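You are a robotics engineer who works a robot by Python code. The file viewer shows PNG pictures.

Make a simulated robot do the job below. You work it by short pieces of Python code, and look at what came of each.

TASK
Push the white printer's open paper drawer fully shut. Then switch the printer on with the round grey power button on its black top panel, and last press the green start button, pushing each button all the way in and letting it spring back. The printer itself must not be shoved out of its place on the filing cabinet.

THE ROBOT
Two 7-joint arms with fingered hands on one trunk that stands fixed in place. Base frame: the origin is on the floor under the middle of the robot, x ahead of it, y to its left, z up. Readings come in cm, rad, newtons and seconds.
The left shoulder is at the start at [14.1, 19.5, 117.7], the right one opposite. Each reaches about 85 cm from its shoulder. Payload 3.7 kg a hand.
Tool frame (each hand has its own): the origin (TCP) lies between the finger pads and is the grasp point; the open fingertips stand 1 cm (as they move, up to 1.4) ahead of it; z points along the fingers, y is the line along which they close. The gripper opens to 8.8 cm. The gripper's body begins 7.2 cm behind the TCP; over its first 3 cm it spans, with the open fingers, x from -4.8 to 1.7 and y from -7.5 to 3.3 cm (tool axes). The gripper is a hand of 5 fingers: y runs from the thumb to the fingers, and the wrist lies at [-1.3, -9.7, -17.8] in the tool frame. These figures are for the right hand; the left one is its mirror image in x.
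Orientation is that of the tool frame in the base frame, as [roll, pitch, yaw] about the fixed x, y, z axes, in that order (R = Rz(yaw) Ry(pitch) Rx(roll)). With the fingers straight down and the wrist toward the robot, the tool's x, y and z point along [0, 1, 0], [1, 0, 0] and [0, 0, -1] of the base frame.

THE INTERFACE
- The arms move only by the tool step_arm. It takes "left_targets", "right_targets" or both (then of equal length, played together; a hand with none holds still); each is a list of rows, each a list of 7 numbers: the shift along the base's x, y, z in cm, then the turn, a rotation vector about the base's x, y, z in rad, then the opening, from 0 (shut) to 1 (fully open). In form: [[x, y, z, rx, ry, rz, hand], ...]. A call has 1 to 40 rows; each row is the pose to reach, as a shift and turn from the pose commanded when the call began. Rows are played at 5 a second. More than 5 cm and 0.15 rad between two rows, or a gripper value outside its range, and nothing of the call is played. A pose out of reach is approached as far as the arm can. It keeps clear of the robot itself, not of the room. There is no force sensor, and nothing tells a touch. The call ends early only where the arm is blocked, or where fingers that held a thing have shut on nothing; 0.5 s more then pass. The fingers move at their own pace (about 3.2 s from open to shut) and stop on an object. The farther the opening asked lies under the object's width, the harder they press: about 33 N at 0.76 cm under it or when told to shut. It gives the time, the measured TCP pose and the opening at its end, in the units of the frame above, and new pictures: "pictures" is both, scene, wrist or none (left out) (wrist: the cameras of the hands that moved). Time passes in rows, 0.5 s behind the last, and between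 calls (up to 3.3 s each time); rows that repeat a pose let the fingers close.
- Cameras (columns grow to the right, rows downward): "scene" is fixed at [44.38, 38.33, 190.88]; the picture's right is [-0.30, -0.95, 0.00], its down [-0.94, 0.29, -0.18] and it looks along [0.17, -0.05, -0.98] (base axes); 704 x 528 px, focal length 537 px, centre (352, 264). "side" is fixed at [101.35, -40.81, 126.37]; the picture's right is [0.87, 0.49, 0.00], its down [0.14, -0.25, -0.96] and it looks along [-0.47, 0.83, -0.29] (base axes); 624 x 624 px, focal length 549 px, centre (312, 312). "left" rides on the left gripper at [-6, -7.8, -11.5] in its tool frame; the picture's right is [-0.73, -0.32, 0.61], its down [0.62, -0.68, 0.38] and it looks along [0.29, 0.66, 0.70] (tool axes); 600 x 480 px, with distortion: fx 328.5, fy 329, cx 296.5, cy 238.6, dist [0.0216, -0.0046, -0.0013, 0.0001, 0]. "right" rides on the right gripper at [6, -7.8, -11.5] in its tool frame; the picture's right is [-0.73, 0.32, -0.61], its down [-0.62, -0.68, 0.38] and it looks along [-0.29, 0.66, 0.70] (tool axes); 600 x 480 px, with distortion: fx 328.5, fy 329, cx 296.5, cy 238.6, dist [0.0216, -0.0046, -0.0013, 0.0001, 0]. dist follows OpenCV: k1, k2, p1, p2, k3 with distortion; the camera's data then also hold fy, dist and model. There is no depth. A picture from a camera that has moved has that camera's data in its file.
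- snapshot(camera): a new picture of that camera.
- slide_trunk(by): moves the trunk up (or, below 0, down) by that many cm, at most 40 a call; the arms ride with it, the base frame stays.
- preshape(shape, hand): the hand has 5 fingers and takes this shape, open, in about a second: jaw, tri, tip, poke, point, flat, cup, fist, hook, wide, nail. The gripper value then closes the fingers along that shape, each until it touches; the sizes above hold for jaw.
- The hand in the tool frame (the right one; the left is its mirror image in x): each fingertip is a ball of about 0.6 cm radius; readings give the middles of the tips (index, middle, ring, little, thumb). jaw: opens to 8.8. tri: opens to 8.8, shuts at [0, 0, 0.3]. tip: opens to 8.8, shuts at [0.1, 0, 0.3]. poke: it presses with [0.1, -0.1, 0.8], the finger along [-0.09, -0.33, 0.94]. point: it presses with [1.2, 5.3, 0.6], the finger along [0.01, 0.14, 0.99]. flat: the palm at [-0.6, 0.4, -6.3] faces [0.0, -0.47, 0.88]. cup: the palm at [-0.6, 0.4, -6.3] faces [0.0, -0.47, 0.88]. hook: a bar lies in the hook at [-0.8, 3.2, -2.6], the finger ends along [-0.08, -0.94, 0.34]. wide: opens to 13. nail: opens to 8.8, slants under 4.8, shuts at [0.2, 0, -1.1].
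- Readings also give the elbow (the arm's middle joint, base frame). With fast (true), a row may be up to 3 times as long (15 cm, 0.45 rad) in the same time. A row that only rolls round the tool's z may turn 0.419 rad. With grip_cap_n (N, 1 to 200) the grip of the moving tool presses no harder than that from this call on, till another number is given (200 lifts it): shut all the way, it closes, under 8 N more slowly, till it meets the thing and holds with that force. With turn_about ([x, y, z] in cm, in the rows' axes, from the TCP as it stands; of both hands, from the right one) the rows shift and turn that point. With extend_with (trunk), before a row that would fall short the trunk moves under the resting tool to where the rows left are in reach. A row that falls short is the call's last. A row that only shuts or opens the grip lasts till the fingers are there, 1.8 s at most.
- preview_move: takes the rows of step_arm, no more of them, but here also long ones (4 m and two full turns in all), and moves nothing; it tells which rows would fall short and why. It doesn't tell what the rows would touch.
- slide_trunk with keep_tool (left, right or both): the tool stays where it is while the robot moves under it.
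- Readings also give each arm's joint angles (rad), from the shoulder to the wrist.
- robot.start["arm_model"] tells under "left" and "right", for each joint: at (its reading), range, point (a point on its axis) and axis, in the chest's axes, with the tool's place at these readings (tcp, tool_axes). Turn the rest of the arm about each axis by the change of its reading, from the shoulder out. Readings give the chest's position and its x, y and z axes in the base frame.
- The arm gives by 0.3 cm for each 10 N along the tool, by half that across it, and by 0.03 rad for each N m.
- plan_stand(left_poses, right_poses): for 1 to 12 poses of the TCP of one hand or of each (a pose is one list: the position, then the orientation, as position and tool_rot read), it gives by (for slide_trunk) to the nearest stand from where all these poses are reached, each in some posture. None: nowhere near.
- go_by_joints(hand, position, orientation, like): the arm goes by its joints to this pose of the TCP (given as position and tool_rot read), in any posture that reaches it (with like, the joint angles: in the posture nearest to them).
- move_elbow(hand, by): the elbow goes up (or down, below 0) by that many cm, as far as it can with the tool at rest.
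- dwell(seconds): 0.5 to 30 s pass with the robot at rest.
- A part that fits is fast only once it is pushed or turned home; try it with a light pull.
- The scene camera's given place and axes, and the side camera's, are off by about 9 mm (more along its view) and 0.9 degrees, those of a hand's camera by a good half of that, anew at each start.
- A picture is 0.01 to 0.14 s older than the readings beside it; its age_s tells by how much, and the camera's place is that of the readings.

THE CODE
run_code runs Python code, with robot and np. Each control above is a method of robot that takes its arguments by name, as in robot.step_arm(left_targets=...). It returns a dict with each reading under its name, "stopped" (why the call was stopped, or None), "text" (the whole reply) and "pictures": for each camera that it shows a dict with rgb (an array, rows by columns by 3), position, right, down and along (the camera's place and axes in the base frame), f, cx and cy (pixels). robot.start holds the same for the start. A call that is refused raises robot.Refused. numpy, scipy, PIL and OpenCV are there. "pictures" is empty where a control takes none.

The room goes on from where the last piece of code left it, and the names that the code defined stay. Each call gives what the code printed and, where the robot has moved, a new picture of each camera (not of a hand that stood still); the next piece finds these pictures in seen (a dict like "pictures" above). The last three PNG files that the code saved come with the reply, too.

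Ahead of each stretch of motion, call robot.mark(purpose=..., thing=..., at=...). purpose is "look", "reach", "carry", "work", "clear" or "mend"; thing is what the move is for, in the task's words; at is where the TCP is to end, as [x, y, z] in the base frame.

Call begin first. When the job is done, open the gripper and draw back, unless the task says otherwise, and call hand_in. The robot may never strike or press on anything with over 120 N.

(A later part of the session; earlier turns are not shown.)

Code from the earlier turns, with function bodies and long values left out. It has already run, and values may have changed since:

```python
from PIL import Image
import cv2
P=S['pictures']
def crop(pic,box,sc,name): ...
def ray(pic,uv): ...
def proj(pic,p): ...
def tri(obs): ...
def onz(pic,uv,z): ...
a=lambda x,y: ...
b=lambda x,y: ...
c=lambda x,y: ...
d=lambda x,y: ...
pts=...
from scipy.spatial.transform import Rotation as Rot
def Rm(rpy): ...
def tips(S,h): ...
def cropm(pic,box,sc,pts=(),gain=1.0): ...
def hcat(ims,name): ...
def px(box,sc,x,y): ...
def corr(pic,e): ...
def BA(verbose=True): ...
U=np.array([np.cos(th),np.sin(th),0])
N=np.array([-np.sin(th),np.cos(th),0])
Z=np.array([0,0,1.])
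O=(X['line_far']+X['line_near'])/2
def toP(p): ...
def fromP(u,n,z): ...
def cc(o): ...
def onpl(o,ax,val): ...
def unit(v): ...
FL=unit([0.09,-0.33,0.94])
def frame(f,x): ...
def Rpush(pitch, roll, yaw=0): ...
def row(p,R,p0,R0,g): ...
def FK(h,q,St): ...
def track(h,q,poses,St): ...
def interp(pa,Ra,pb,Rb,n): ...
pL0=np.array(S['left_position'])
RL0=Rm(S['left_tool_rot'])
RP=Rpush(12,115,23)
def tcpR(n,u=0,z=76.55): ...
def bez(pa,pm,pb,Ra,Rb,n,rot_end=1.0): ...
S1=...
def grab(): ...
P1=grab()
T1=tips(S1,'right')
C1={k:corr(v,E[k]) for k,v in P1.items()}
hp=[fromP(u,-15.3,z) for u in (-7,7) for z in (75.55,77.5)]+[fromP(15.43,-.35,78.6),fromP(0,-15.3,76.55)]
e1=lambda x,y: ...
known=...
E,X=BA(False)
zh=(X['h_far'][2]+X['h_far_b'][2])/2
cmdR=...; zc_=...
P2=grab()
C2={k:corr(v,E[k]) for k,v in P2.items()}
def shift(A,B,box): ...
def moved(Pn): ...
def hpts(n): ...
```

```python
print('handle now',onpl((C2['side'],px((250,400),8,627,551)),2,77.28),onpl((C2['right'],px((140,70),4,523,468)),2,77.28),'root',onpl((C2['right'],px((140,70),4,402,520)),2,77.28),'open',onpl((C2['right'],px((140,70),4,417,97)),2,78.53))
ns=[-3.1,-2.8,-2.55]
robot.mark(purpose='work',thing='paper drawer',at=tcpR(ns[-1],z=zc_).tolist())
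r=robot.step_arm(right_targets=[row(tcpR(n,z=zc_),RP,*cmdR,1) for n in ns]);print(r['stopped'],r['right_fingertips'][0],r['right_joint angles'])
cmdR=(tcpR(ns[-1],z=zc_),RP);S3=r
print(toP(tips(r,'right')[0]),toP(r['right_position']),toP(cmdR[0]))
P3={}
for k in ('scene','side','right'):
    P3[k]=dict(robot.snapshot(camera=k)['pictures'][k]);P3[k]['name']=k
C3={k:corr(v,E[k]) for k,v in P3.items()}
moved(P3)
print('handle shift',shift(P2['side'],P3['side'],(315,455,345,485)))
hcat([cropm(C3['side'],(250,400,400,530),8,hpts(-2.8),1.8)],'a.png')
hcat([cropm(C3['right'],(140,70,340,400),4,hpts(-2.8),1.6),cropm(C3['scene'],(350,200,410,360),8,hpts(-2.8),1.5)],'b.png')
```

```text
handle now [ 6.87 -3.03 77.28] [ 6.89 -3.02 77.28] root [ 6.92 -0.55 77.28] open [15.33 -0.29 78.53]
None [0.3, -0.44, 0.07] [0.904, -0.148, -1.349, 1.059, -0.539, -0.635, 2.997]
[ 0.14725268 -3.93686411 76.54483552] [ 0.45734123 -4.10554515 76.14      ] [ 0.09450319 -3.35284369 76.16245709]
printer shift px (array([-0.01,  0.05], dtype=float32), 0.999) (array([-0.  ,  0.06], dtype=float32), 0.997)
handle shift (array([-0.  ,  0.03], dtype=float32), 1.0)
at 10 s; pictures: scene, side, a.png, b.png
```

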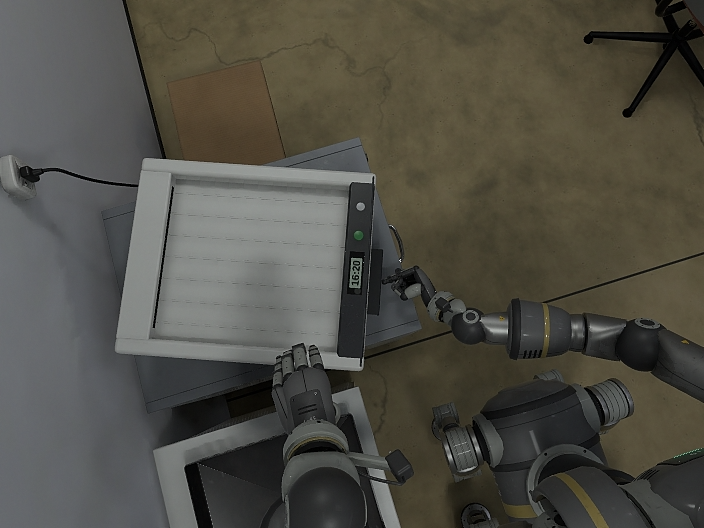

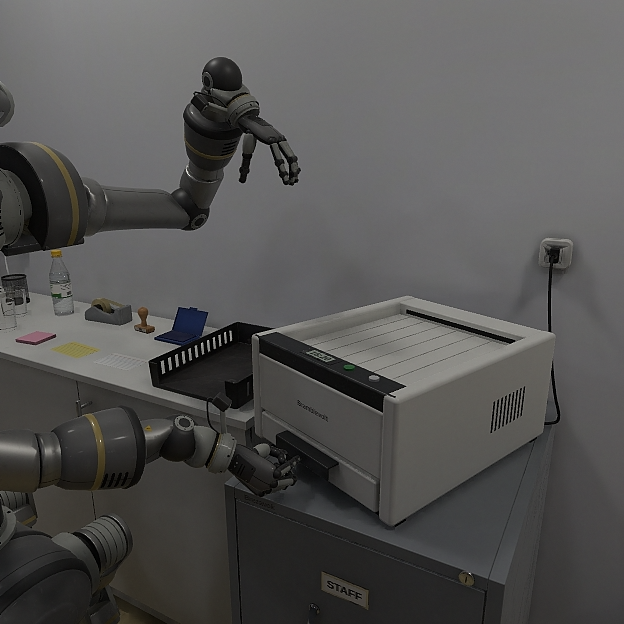

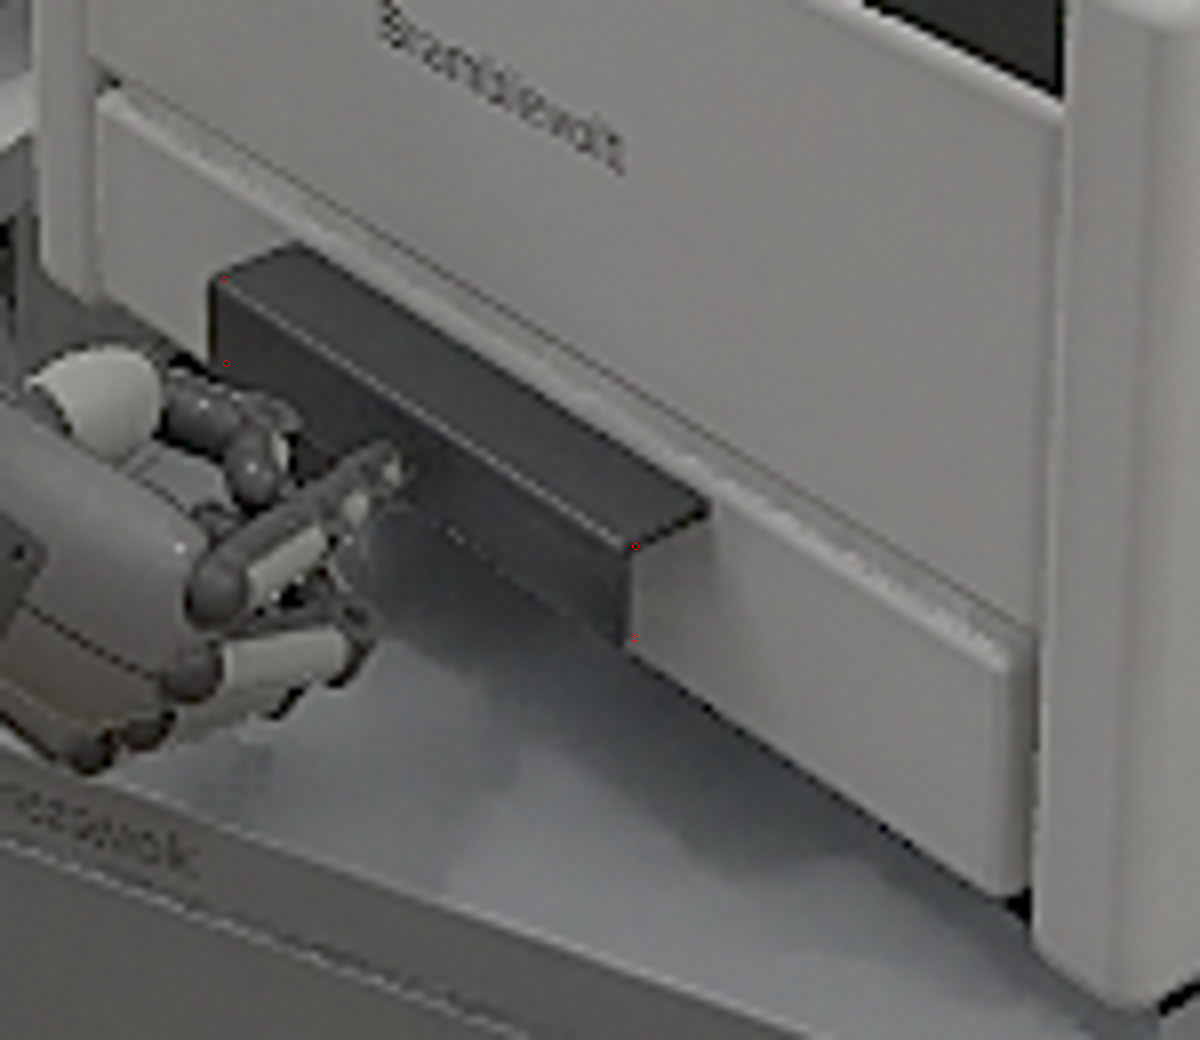

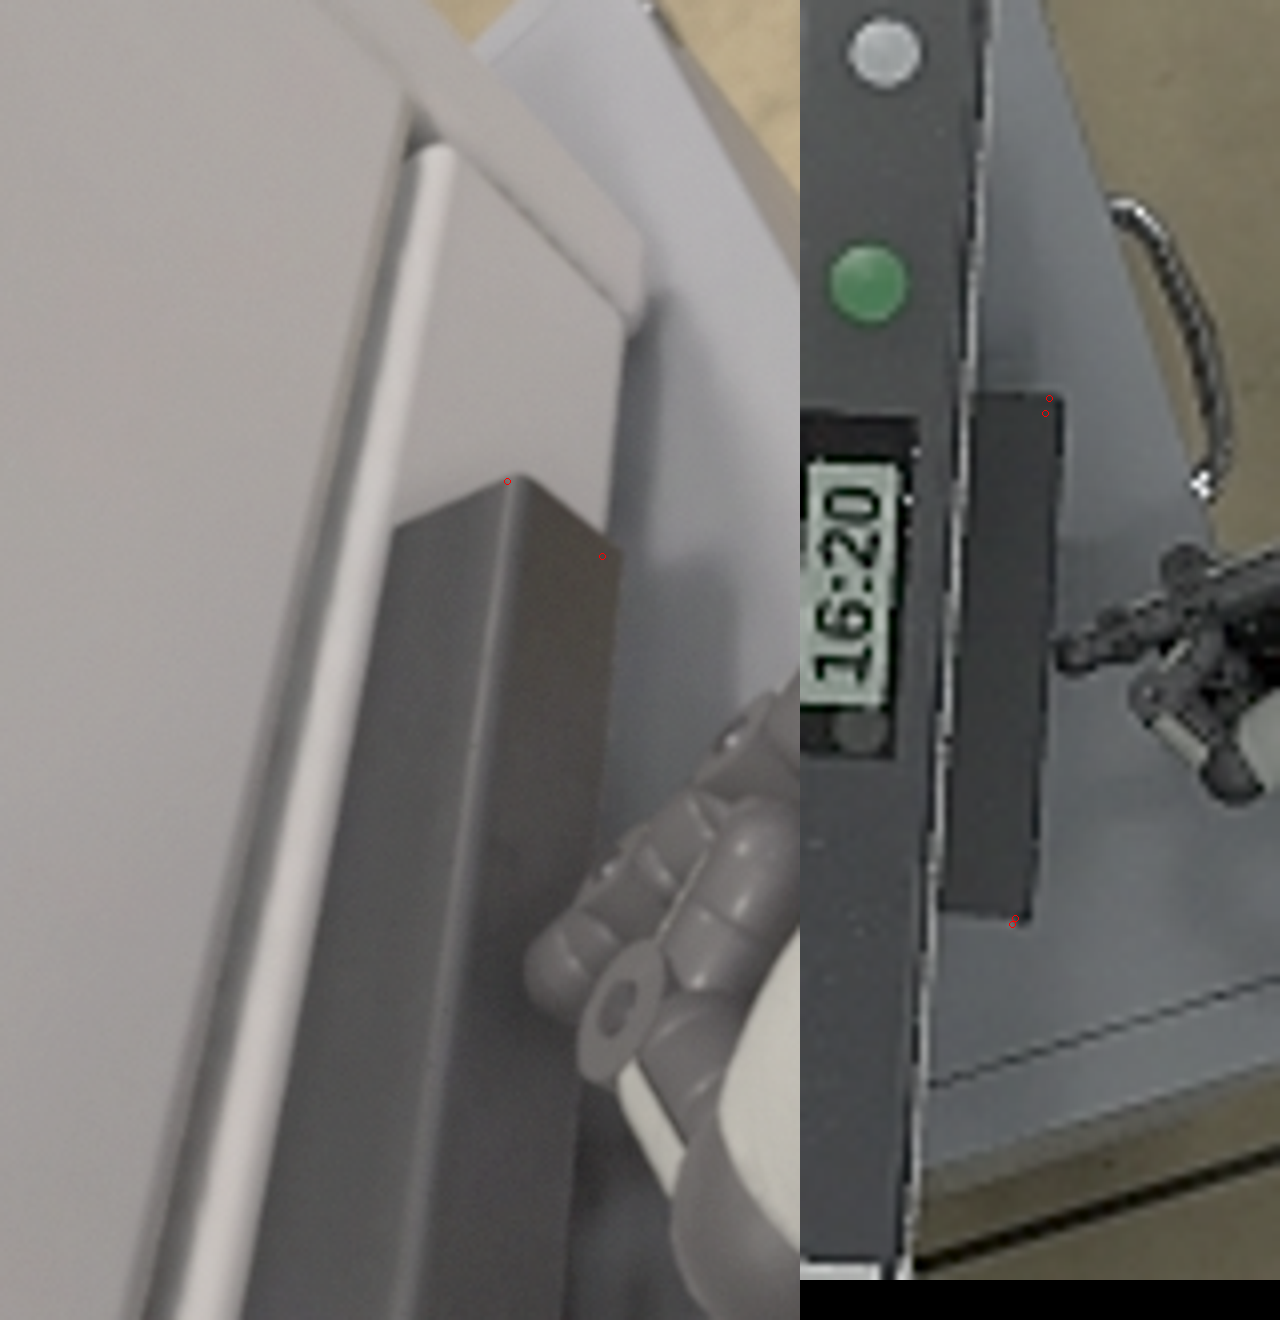

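```python
print(S3['text'])
def rect(pic,n,ur,zr,sc=50,gain=1.6):
    us=np.arange(ur[0],ur[1],1/sc);zs=np.arange(zr[1],zr[0],-1/sc)
    uu,zz=np.meshgrid(us,zs)
    W=O+uu[...,None]*U+n*N+zz[...,None]*Z
    return samp(pic,W,gain)
def samp(pic,W,gain=1.6):
    q=W-pic['position'];c_=np.stack([q@pic['right'],q@pic['down'],q@pic['along']],-1)
    x,y=c_[...,0]/c_[...,2],c_[...,1]/c_[...,2]
    if 'dist' in pic:
        k1,k2,p1,p2,k3=pic['dist'];r2=x*x+y*y;f=1+k1*r2+k2*r2*r2
        x,y=x*f+2*p1*x*y+p2*(r2+2*x*x),y*f+p1*(r2+2*y*y)+2*p2*x*y
    im=cv2.remap(pic['rgb'],(pic['cx']+pic['f']*x).astype(np.float32),(pic['cy']+pic.get('fy',pic['f'])*y).astype(np.float32),cv2.INTER_CUBIC)
    return np.clip(255*(im/255.)**(1/gain),0,255).astype(np.uint8)
C1={k:corr(v,E[k]) for k,v in P1.items()}
def ncc(A,B):
    A=A.mean(2);B=B.mean(2);A=A-cv2.GaussianBlur(A,(0,0),30);B=B-cv2.GaussianBlur(B,(0,0),30)
    return (A*B).sum()/np.sqrt((A*A).sum()*(B*B).sum())
for n in np.arange(-1.2,0.3,.1):
    print(round(n,1),round(ncc(rect(C2['right'],n,(-5,5),(82,87)),rect(C2['side'],n,(-5,5),(82,87))),2),round(ncc(rect(C2['right'],n,(2.2,5),(82.5,85.5)),rect(C1['right'],n,(2.2,5),(82.5,85.5))),2))
Image.fromarray(np.vstack([rect(c_,-.5,(-6,19),(70,87),30) for c_ in (C2['right'],C2['side'])])).save('a.png')
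```

```text
time: 10.0
left_position: [43.24, 44.3, 121.01]
left_tool_rot: [-3.141, -0.001, 1.569]
left_opening: 8.74
left_shape: jaw
left_fingertips: [[-0.5, 4.88, 0.22], [0.85, 4.93, 0.32], [2.25, 5.06, -0.02], [3.6, 4.83, -1.62], [-0.02, -5.01, 0.09]]
left_joint angles: [0.49, 1.367, 0.766, 2.033, 1.534, -1.911, 0.337]
left_elbow: [16.72, 52.71, 113.48]
right_position: [59.44, 28.05, 76.14]
right_tool_rot: [-2.214, -1.122, 0.267]
right_opening: 0.0
right_shape: poke
right_fingertips: [[0.3, -0.44, 0.07], [-0.77, -0.36, -3.91], [-2.09, -0.66, -4.56], [-3.11, -0.68, -5.24], [0.54, -0.31, -3.45]]
right_joint angles: [0.904, -0.148, -1.349, 1.059, -0.539, -0.635, 2.997]
right_elbow: [32.9, -11.72, 91.27]
right joints allow a turn about the tool's z of: [2.094, -0.175]
trunk travel left (down, up): [-19.8, 21.7]
chest position: [12.08, -0.17, 118.44]
chest axes: [[0.9526, 0.0005, -0.3043], [0.0, 1.0, 0.0016], [0.3043, -0.0015, 0.9526]]
-1.2 -0.06 -0.17
-1.1 -0.05 -0.12
-1.0 -0.03 -0.04
-0.9 0.02 0.04
-0.8 0.03 0.11
-0.7 0.03 0.16
-0.6 0.05 0.17
-0.5 0.07 0.14
-0.4 0.14 0.09
-0.3 0.16 0.02
-0.2 0.14 -0.05
-0.1 0.12 -0.1
0.0 0.11 -0.13
0.1 0.08 -0.14
0.2 0.06 -0.13
at 10 s; pictures: a.png
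```

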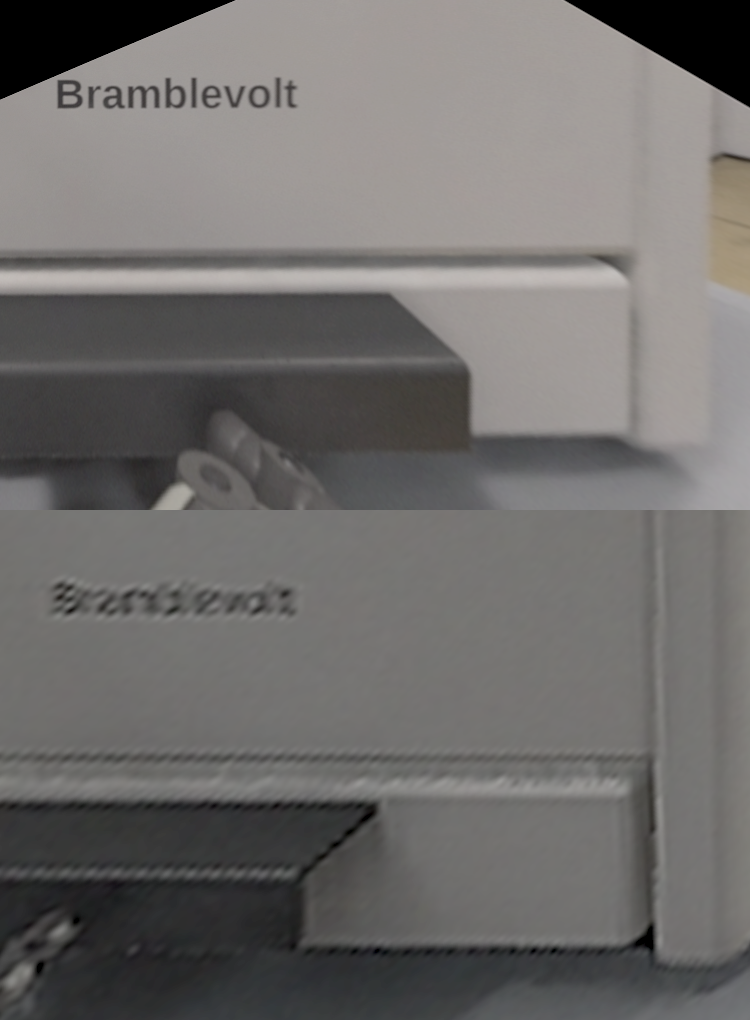

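```python
pb=tcpR(-21,z=81)
ps=bez(cmdR[0],tcpR(-13,z=zc_),pb,RP,RP,8)
rowsR=[row(p,R_,*cmdR,1) for p,R_ in ps]
RLp=Rot.from_rotvec([0,0,np.radians(-5)]).as_matrix()@Rot.from_rotvec([np.radians(-4),0,0]).as_matrix()@Rot.from_rotvec([0,-np.radians(15),0]).as_matrix()@RL0
print('finger dir',(RLp@FL).round(2))
BALL=np.array([-.11,.05,.34])
def tcpL(btn,h): return np.array(btn)+Z*(h+.65)-RLp@BALL   # h: height of the fingertip's underside over the button top
pg=tcpL(X['grey'],2.5)
psL=bez(pL0,pg+np.array([-3,1.5,13]),pg,RL0,RLp,15,.9)
rowsL=[row(p,R_,pL0,RL0,1) for p,R_ in psL]
dd=np.diff(np.vstack([np.zeros(7),rowsL]),axis=0);print(np.linalg.norm(dd[:,:3],axis=1).max())
pvL=robot.preview_move(left_targets=rowsL+[row(tcpL(X[k],h),RLp,pL0,RL0,1) for k,h in (('grey',-1),('grey',2.5),('green',2.5),('green',-1))])['text'];print(pvL)
pvR=robot.preview_move(right_targets=rowsR)['text'];print(pvR)
if pvL.startswith('every') and pvR.startswith('every'):
    robot.mark(purpose='clear',thing='paper drawer',at=pb.tolist())
    r=robot.step_arm(right_targets=rowsR,pictures='scene');print(r['stopped'],r['right_position']);cmdR=(pb,RP)
    pic=robot.snapshot(camera='side')['pictures']['side']
    sh=shift(P3['side'],pic,(320,455,345,475));print('handle shift',sh)
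    if np.abs(sh[0]).max()<.5:
        robot.mark(purpose='reach',thing='grey power button',at=pg.tolist())
        robot.preshape(shape='poke',hand='left')
        r=robot.step_arm(left_targets=rowsL);print(r['text']);cmdL=(pg,RLp);S4=r
        print(pg,toP(tips(r,'left')[0]),toP(X['grey']))
```

```text
finger dir [-0.07  0.03 -1.  ]
3.8712228580556833
every row is in reach
left fingertips at the last pose, as now bent (base frame): [[71.3, 31.1, 94.3], [71.5, 32.5, 94.1], [71.6, 33.9, 94.3], [71.1, 35.4, 95.7], [61.8, 32.3, 91.8]]
every row is in reach
right fingertips at the last pose, as now bent (base frame): [[52.6, 12.0, 81.6], [51.0, 8.2, 81.6], [50.0, 7.5, 80.7], [49.3, 6.9, 80.0], [51.7, 8.8, 82.6]]
None [52.88, 11.62, 81.19]
handle shift (array([-0.09, -0.11], dtype=float32), 0.996)
time: 17.0
left_position: [71.84, 29.96, 96.68]
left_tool_rot: [2.882, 0.068, 1.481]
left_opening: 0.02
left_shape: poke
left_fingertips: [[-0.23, 0.11, 0.31], [0.67, -0.29, -3.96], [2.05, -0.62, -4.7], [3.19, -0.78, -5.2], [-0.46, -0.19, -3.35]]
left_joint angles: [-0.782, 2.178, 0.698, 1.705, 0.792, -0.394, 1.33]
left_elbow: [33.47, 45.71, 124.84]
right_position: [52.66, 11.75, 81.17]
right_tool_rot: [-2.209, -1.124, 0.268]
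right_opening: 0.0
right_shape: poke
right_fingertips: [[0.22, 0.03, 0.35], [-0.77, -0.36, -3.91], [-2.09, -0.66, -4.56], [-3.11, -0.68, -5.24], [0.54, -0.31, -3.45]]
right_joint angles: [0.574, 0.344, -1.073, 1.878, -0.335, -0.752, 2.525]
right_elbow: [23.58, -27.95, 87.24]
left joints allow a turn about the tool's z of: [2.094, -2.094]
trunk travel left (down, up): [-19.8, 21.7]
chest position: [12.18, 0.02, 118.26]
chest axes: [[0.9521, 0.0, -0.3058], [0.0, 1.0, 0.0], [0.3058, 0.0, 0.9521]]
[71.80583557 29.97950802 96.72750284] [11.57995198  1.96280451 96.42487736] [11.46123852  2.0668884  93.27034537]
at 17 s; pictures: scene, right, left, side
```

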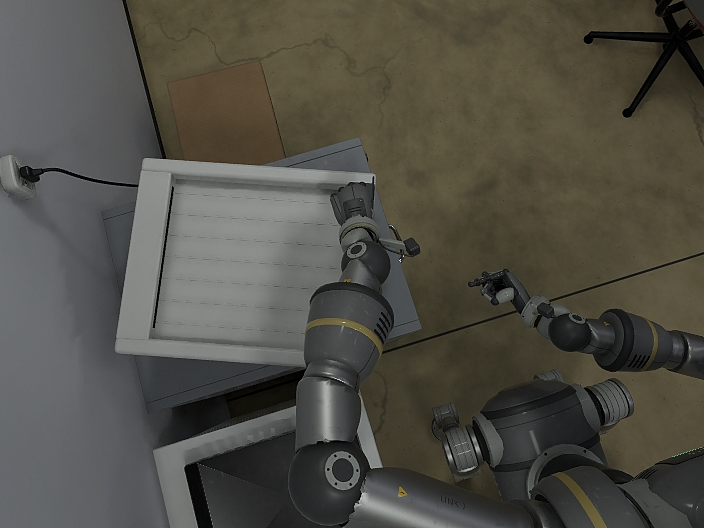

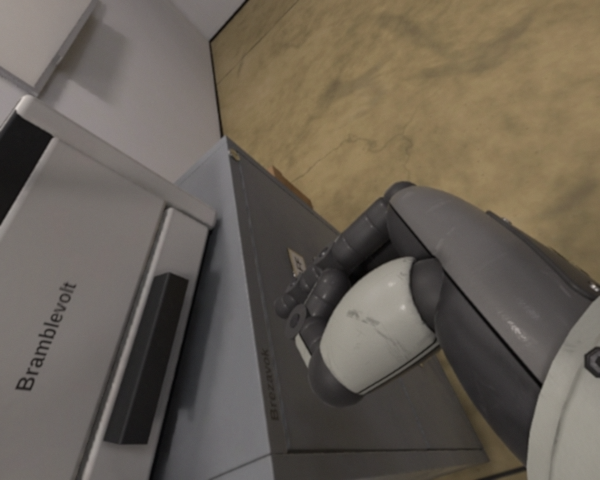

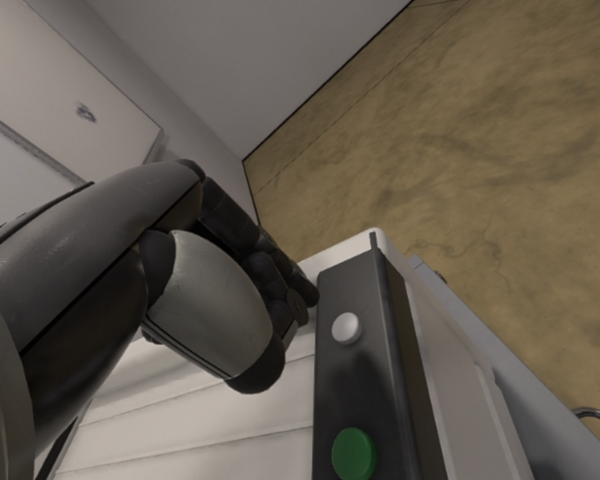

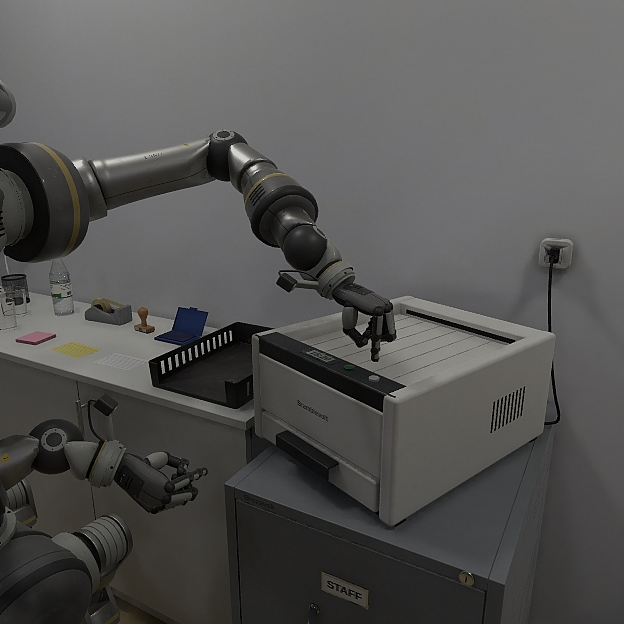

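```python
P4=grab();C4={k:corr(v,E[k]) for k,v in P4.items()}
def ball(St): return np.array(St['left_position'])+Rm(St['left_tool_rot'])@np.array([-.17,.05,.33])
t4=ball(S4)
mk=[t4,X['grey'],X['green'],np.r_[t4[:2],X['grey'][2]],X['line_far']]
hcat([cropm(C4['left'],(270,220,410,480),4,mk,1.7),cropm(C4['side'],(330,320,410,400),10,mk,1.7)],'a.png')
```

```text
at 17 s; pictures: a.png
```

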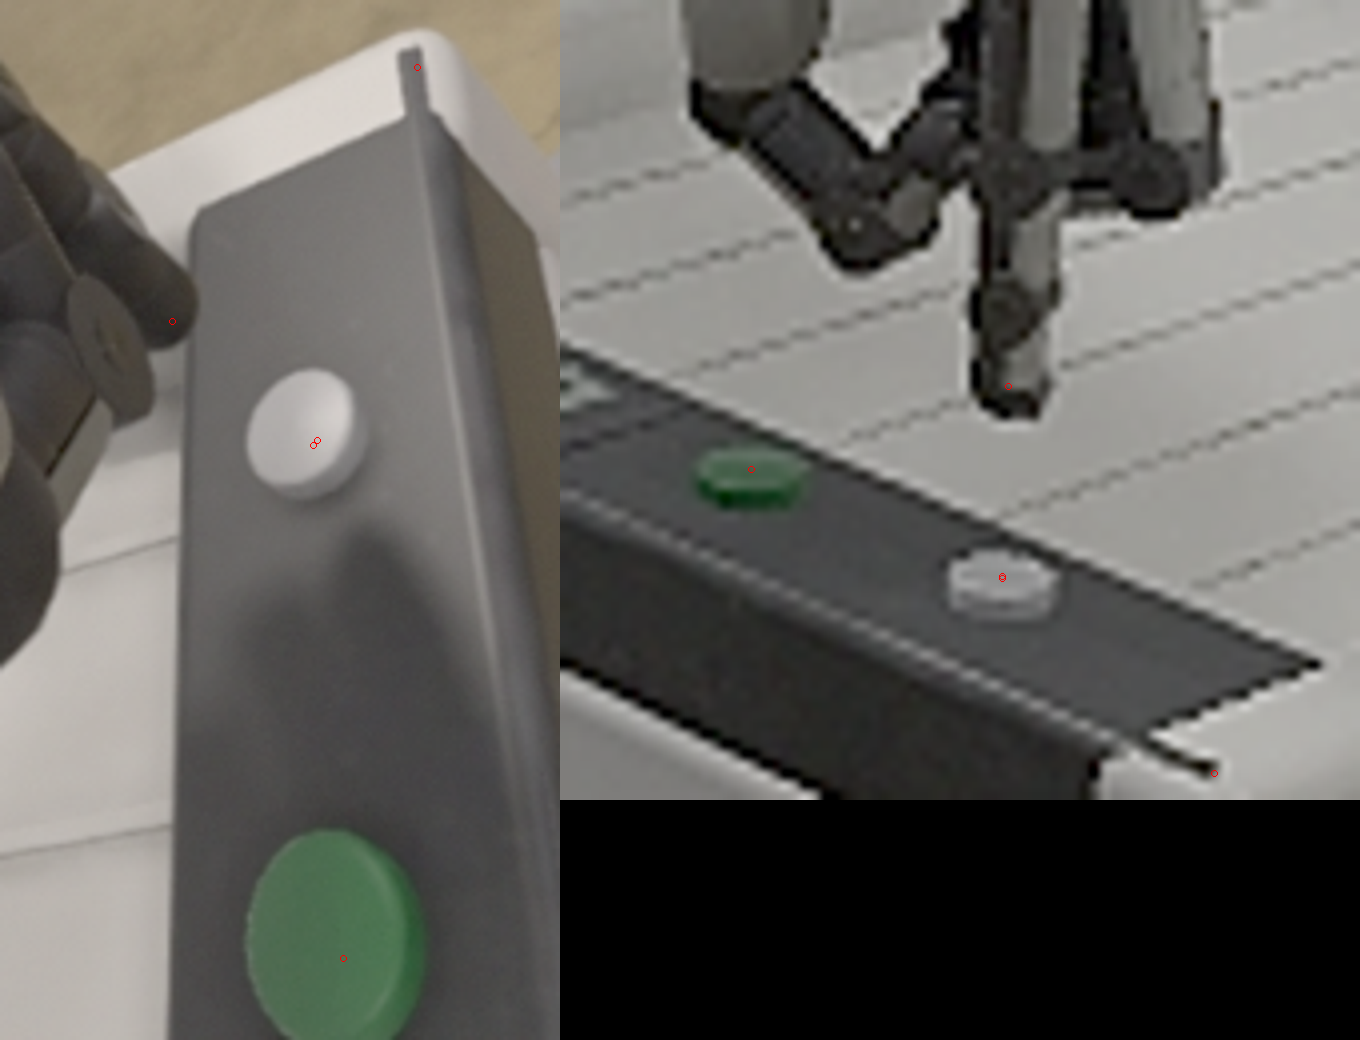

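```python
G=X['grey']+np.array([-.05,.03,0])
hs=[1.5,.6,0,-.45,-.9]
robot.mark(purpose='work',thing='grey power button',at=tcpL(G,hs[-1]).tolist())
r=robot.step_arm(left_targets=[row(tcpL(G,h),RLp,*cmdL,1) for h in hs],pictures='both');cmdL=(tcpL(G,hs[-1]),RLp);S5=r
print(r['stopped'],r['left_position'],cmdL[0],r['left_fingertips'][0],r['left_tool_rot'],r['chest position'])
P5={k:robot.snapshot(camera=k)['pictures'][k] for k in ('scene','side','left')}
moved(P5)
hcat([cropm(P5['left'],(250,220,390,480),4,[],1.7),cropm(P5['side'],(300,330,410,400),8,[],1.7)],'a.png')
hcat([cropm(P5['left'],(280,270,350,340),10,[],1.9),cropm(P5['side'],(358,358,392,392),20,[],1.7)],'b.png')
```

```text
None [71.74, 29.92, 93.9] [71.75583557 30.00950802 93.32750284] [-0.23, 0.11, 0.31] [2.872, 0.07, 1.481] [12.19, -0.09, 118.41]
printer shift px (array([-0.04,  0.14], dtype=float32), 0.996) (array([0.  , 0.04], dtype=float32), 0.996)
at 18 s; pictures: scene, left, side, a.png, b.png
```

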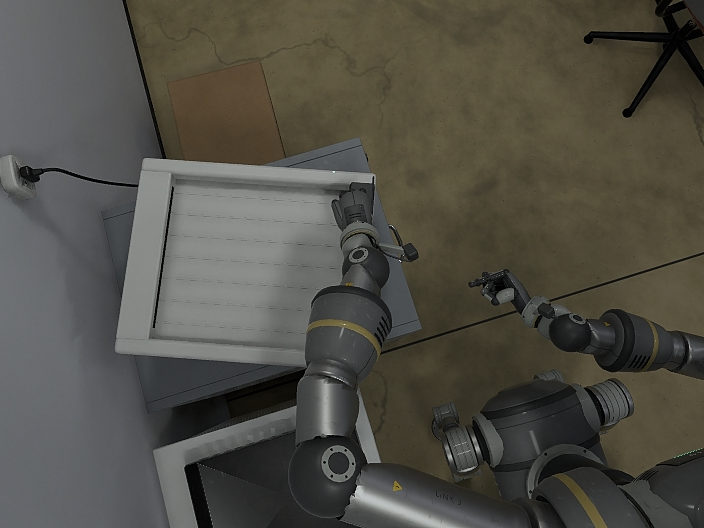

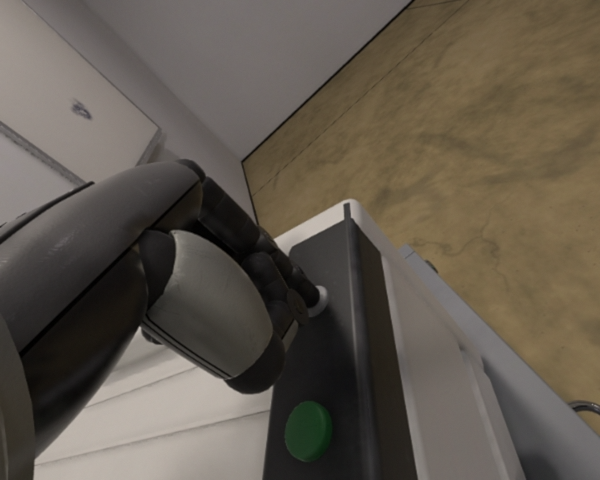

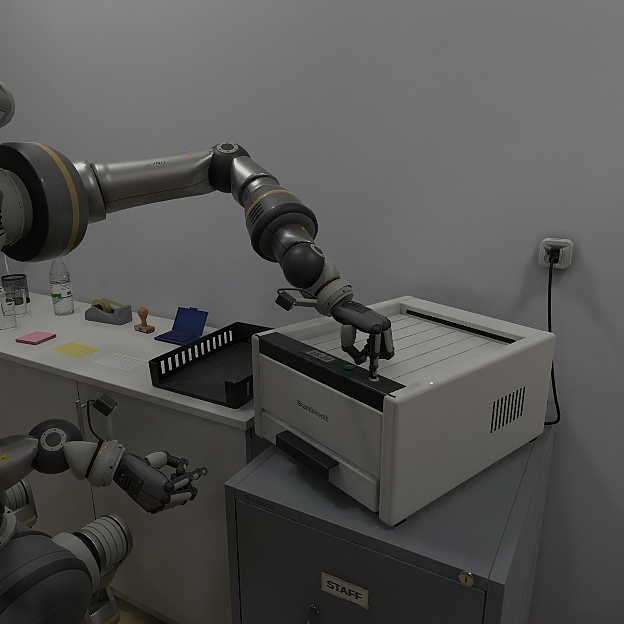

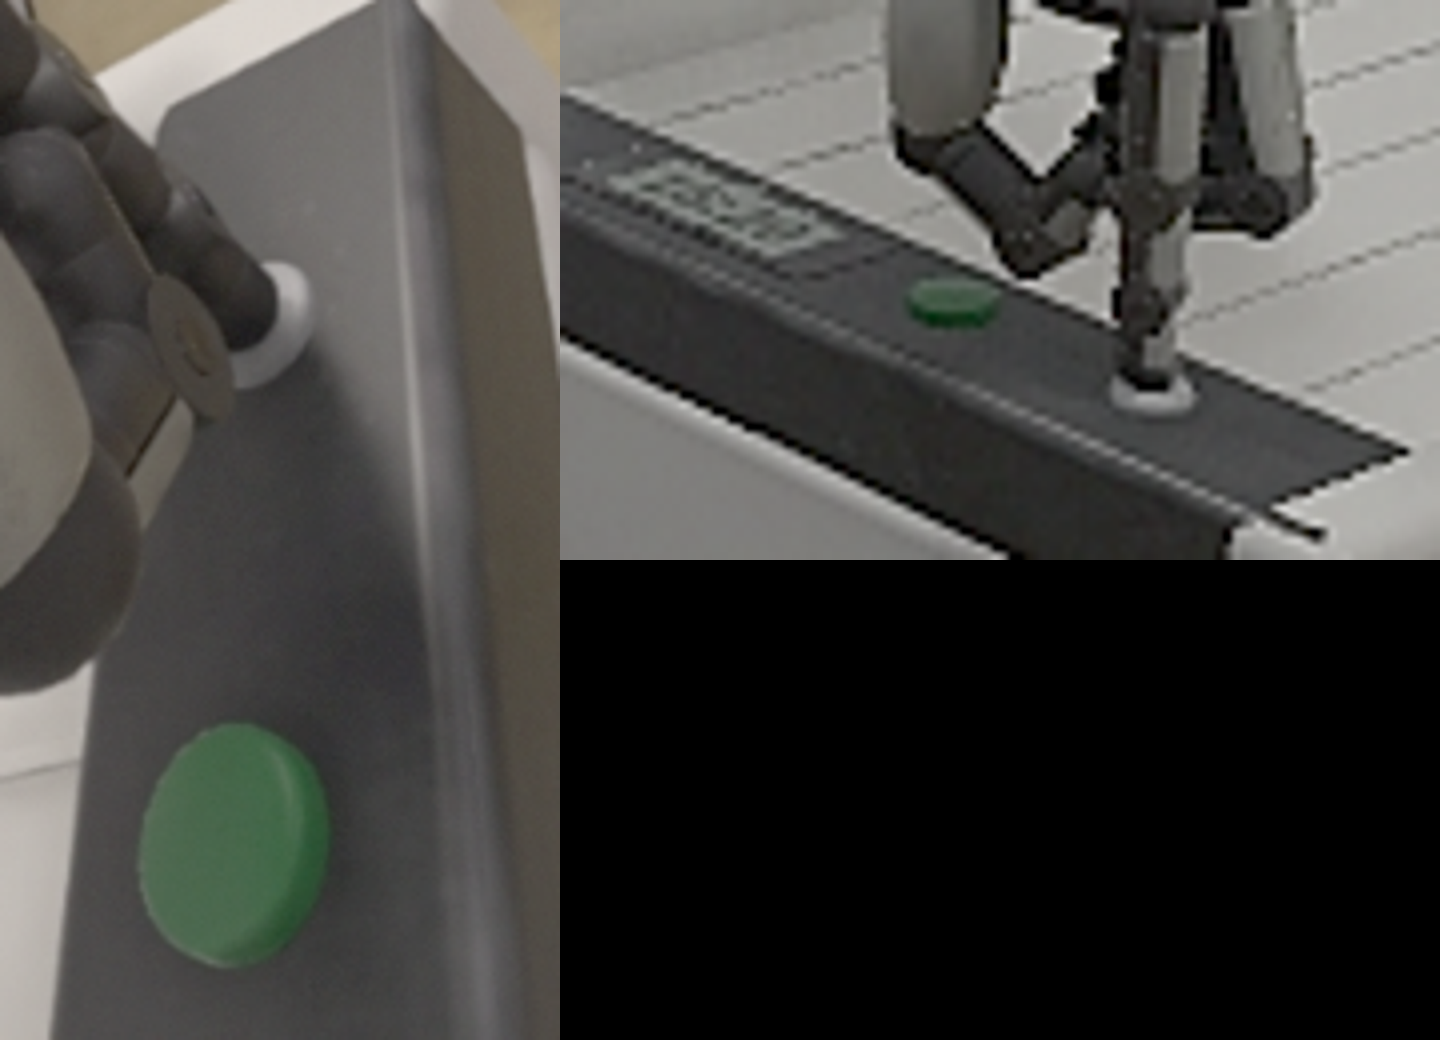

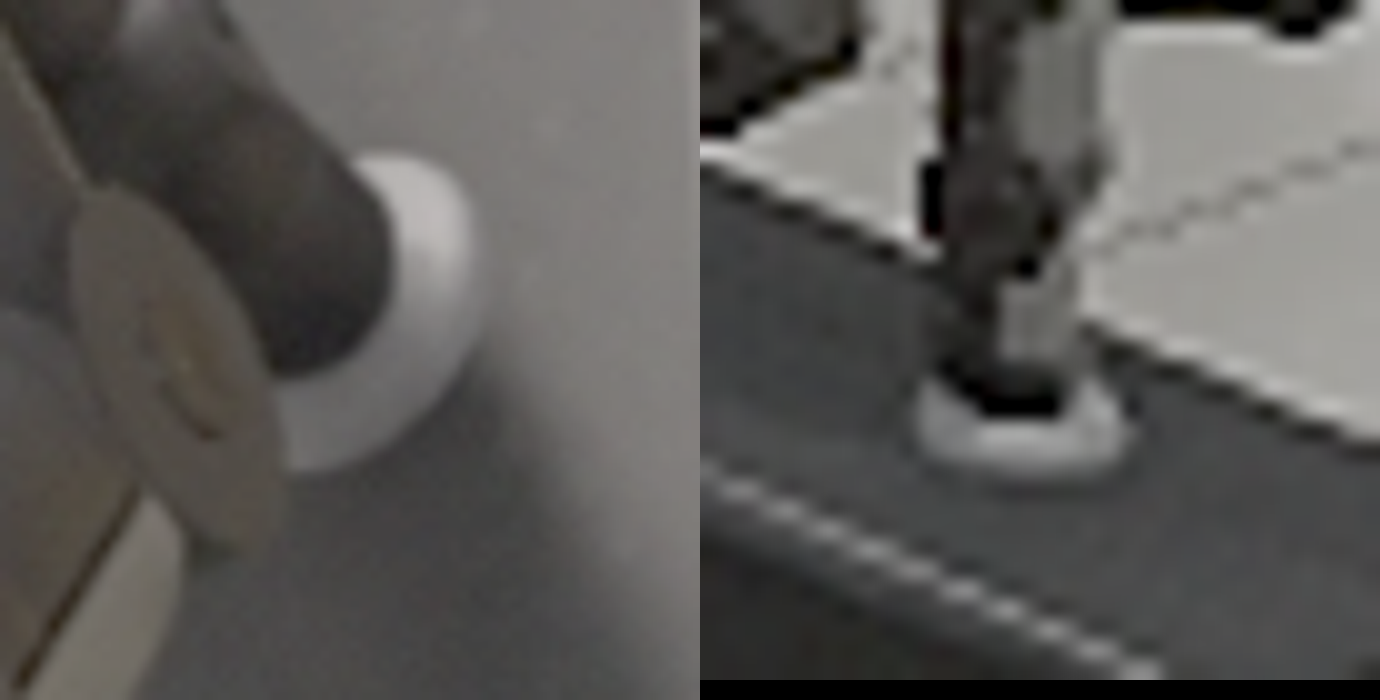

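```python
def avg(cam,n=6):
    ims=[robot.snapshot(camera=cam)['pictures'][cam] for _ in range(n)]
    o=dict(ims[0]);o['rgb']=np.mean([i['rgb'] for i in ims],0).round().astype(np.uint8);return o
hcat([cropm(p_,(362,366,388,388),24,[],1.7) for p_ in (P4['side'],P5['side'])],'a.png')
for p_ in (P['side'],P4['side'],P5['side']): print(p_['rgb'][372:384,369:380].mean(2).round().astype(int))
C5={k:corr(v,E[k]) for k,v in P5.items()}
def top(pic,z=92.85,sc=70):
    us=np.arange(3,19,1/sc);ns_=np.arange(5,-1.5,-1/sc);uu,nn=np.meshgrid(us,ns_)
    return samp(pic,O+uu[...,None]*U+nn[...,None]*N+z*Z,1.8)
Image.fromarray(np.vstack([top(C4['left']),top(C5['left'])])).save('b.png')
```

```text
[[ 35  30  22  23  38 144 162 146 137 134 135]
 [ 36  37  34  32  25  16  62 107 149 148 140]
 [ 35  33  26  20  19  18  16  13  22  79 153]
 [ 22  13  91 115 111 114  50  57  12  11  14]
 [120 147 134 131 129 130 136 140 157  54  15]
 [148 128 119 119 118 117 117 120 127 148  82]
 [ 95 131 137 131 124 124 124 129 132 119  52]
 [ 70  49  65  88 107 110 109  98  69  62  47]
 [ 65  57  46  43  44  39  47  52  60  72  39]
 [ 30  35  44  48  49  55  58  59  53  45  29]
 [ 36  32  32  30  31  29  29  30  31  32  34]
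 [ 35  36  36  34  35  34  35  33  34  34  37]]
[[ 26  23  17  20  38 108 127 118 110 107 107]
 [ 29  30  29  27  22  13  49  90 120 119 113]
 [ 30  29  23  19  18  18  15  11  22  70 120]
 [ 20  11  72  91  89  92  42  49  11  12  15]
 [ 93 110 102 103 104 107 111 115 132  43  14]
 [115  89  92  95  95  95  94  96 104 117  76]
 [101 120 118 103 100  99 101 101 103 107  49]
 [ 72  55  73  84 105 108 107  94  73  66  47]
 [ 65  60  48  46  47  40  52  55  61  72  37]
 [ 29  34  46  49  52  54  59  59  52  43  25]
 [ 33  32  33  29  29  29  28  28  29  29  31]
 [ 35  33  36  35  34  35  34  33  34  33  34]]
[[ 20   9   7   9  51  57  55  52 123 109 109]
 [ 19  20   5   5  48  49  53  68 120 121 114]
 [ 14  11  11  11  50  47  56  53  26  66 120]
 [ 17   9   7  13  53  49  58  44  34  10  15]
 [ 16   1   7   7  13  16  21  35  38  15  20]
 [ 55  21   0   1   6   6   3  30  88  42  19]
 [ 70  68  40   0   0   0   0  53 102 104  13]
 [ 68  70  77 108 113 111  93  99  85  91  50]
 [ 46  66  77  95  96  97 104  99  85  80  32]
 [ 23  27  36  39  50  55  54  48  46  32  22]
 [ 29  25  27  23  19  20  20  21  23  23  26]
 [ 30  29  30  31  27  28  28  28  29  28  30]]
at 18 s; pictures: a.png, b.png
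```

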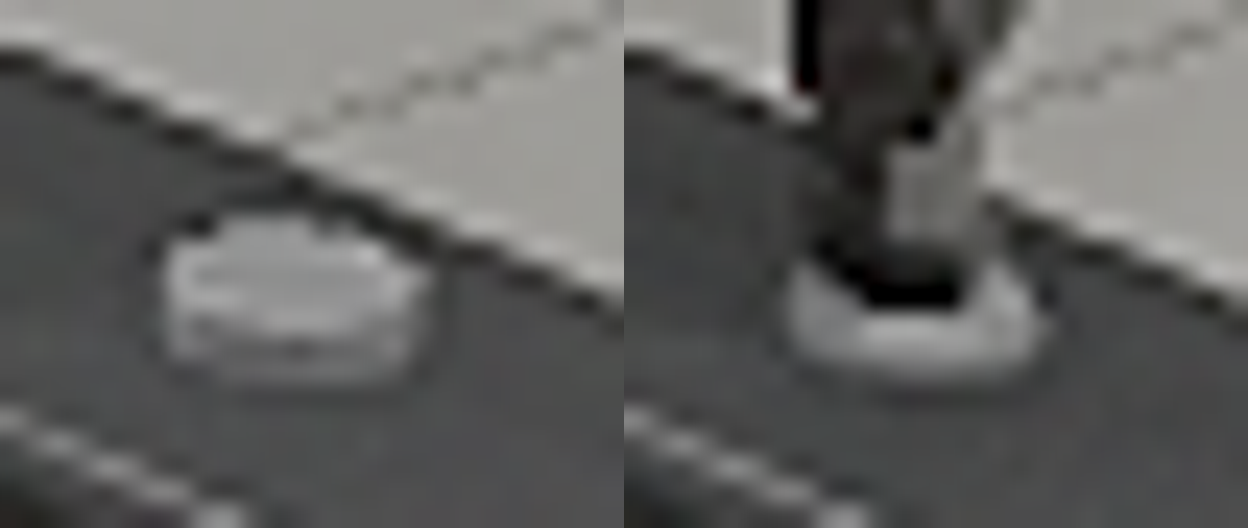

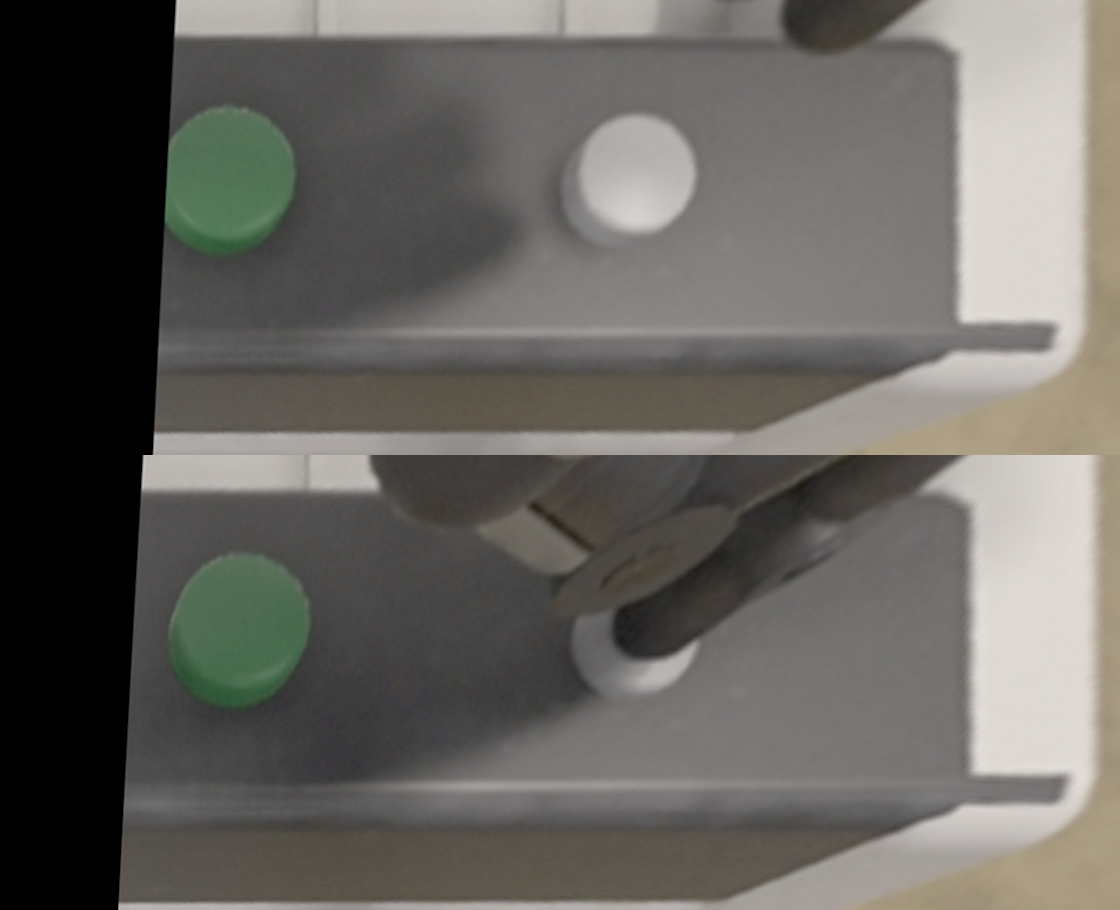

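```python
Gn=X['green']+np.array([0.02,0.02,0])
way=[tcpL(G,0.2),tcpL(G,1.4),tcpL(G*.8+Gn*.2,2.3),tcpL(G*.5+Gn*.5,2.6),tcpL(G*.15+Gn*.85,2.3),tcpL(Gn,1.5)]
robot.mark(purpose='reach',thing='green start button',at=way[-1].tolist())
r=robot.step_arm(left_targets=[row(p,RLp,*cmdL,1) for p in way]);cmdL=(way[-1],RLp);S6=r
print(r['stopped'],r['left_position'],cmdL[0],r['left_fingertips'][0])
P6={k:robot.snapshot(camera=k)['pictures'][k] for k in ('scene','side','left')}
C6={k:corr(v,E[k]) for k,v in P6.items()}
t=ball(r);mk=[t,X['grey'],X['green'],np.r_[t[:2],X['grey'][2]]]
hcat([cropm(C6['left'],(250,160,390,400),4,mk,1.7),cropm(C6['side'],(300,330,410,400),8,mk,1.7)],'a.png')
hcat([cropm(p_,(362,366,388,388),20,[],1.7) for p_ in (P4['side'],P6['side'])],'b.png')
```

```text
None [66.67, 31.91, 95.67] [66.66328474 31.98686588 95.71934578] [-0.23, 0.11, 0.31]
at 20 s; pictures: scene, left, side, a.png, b.png
```

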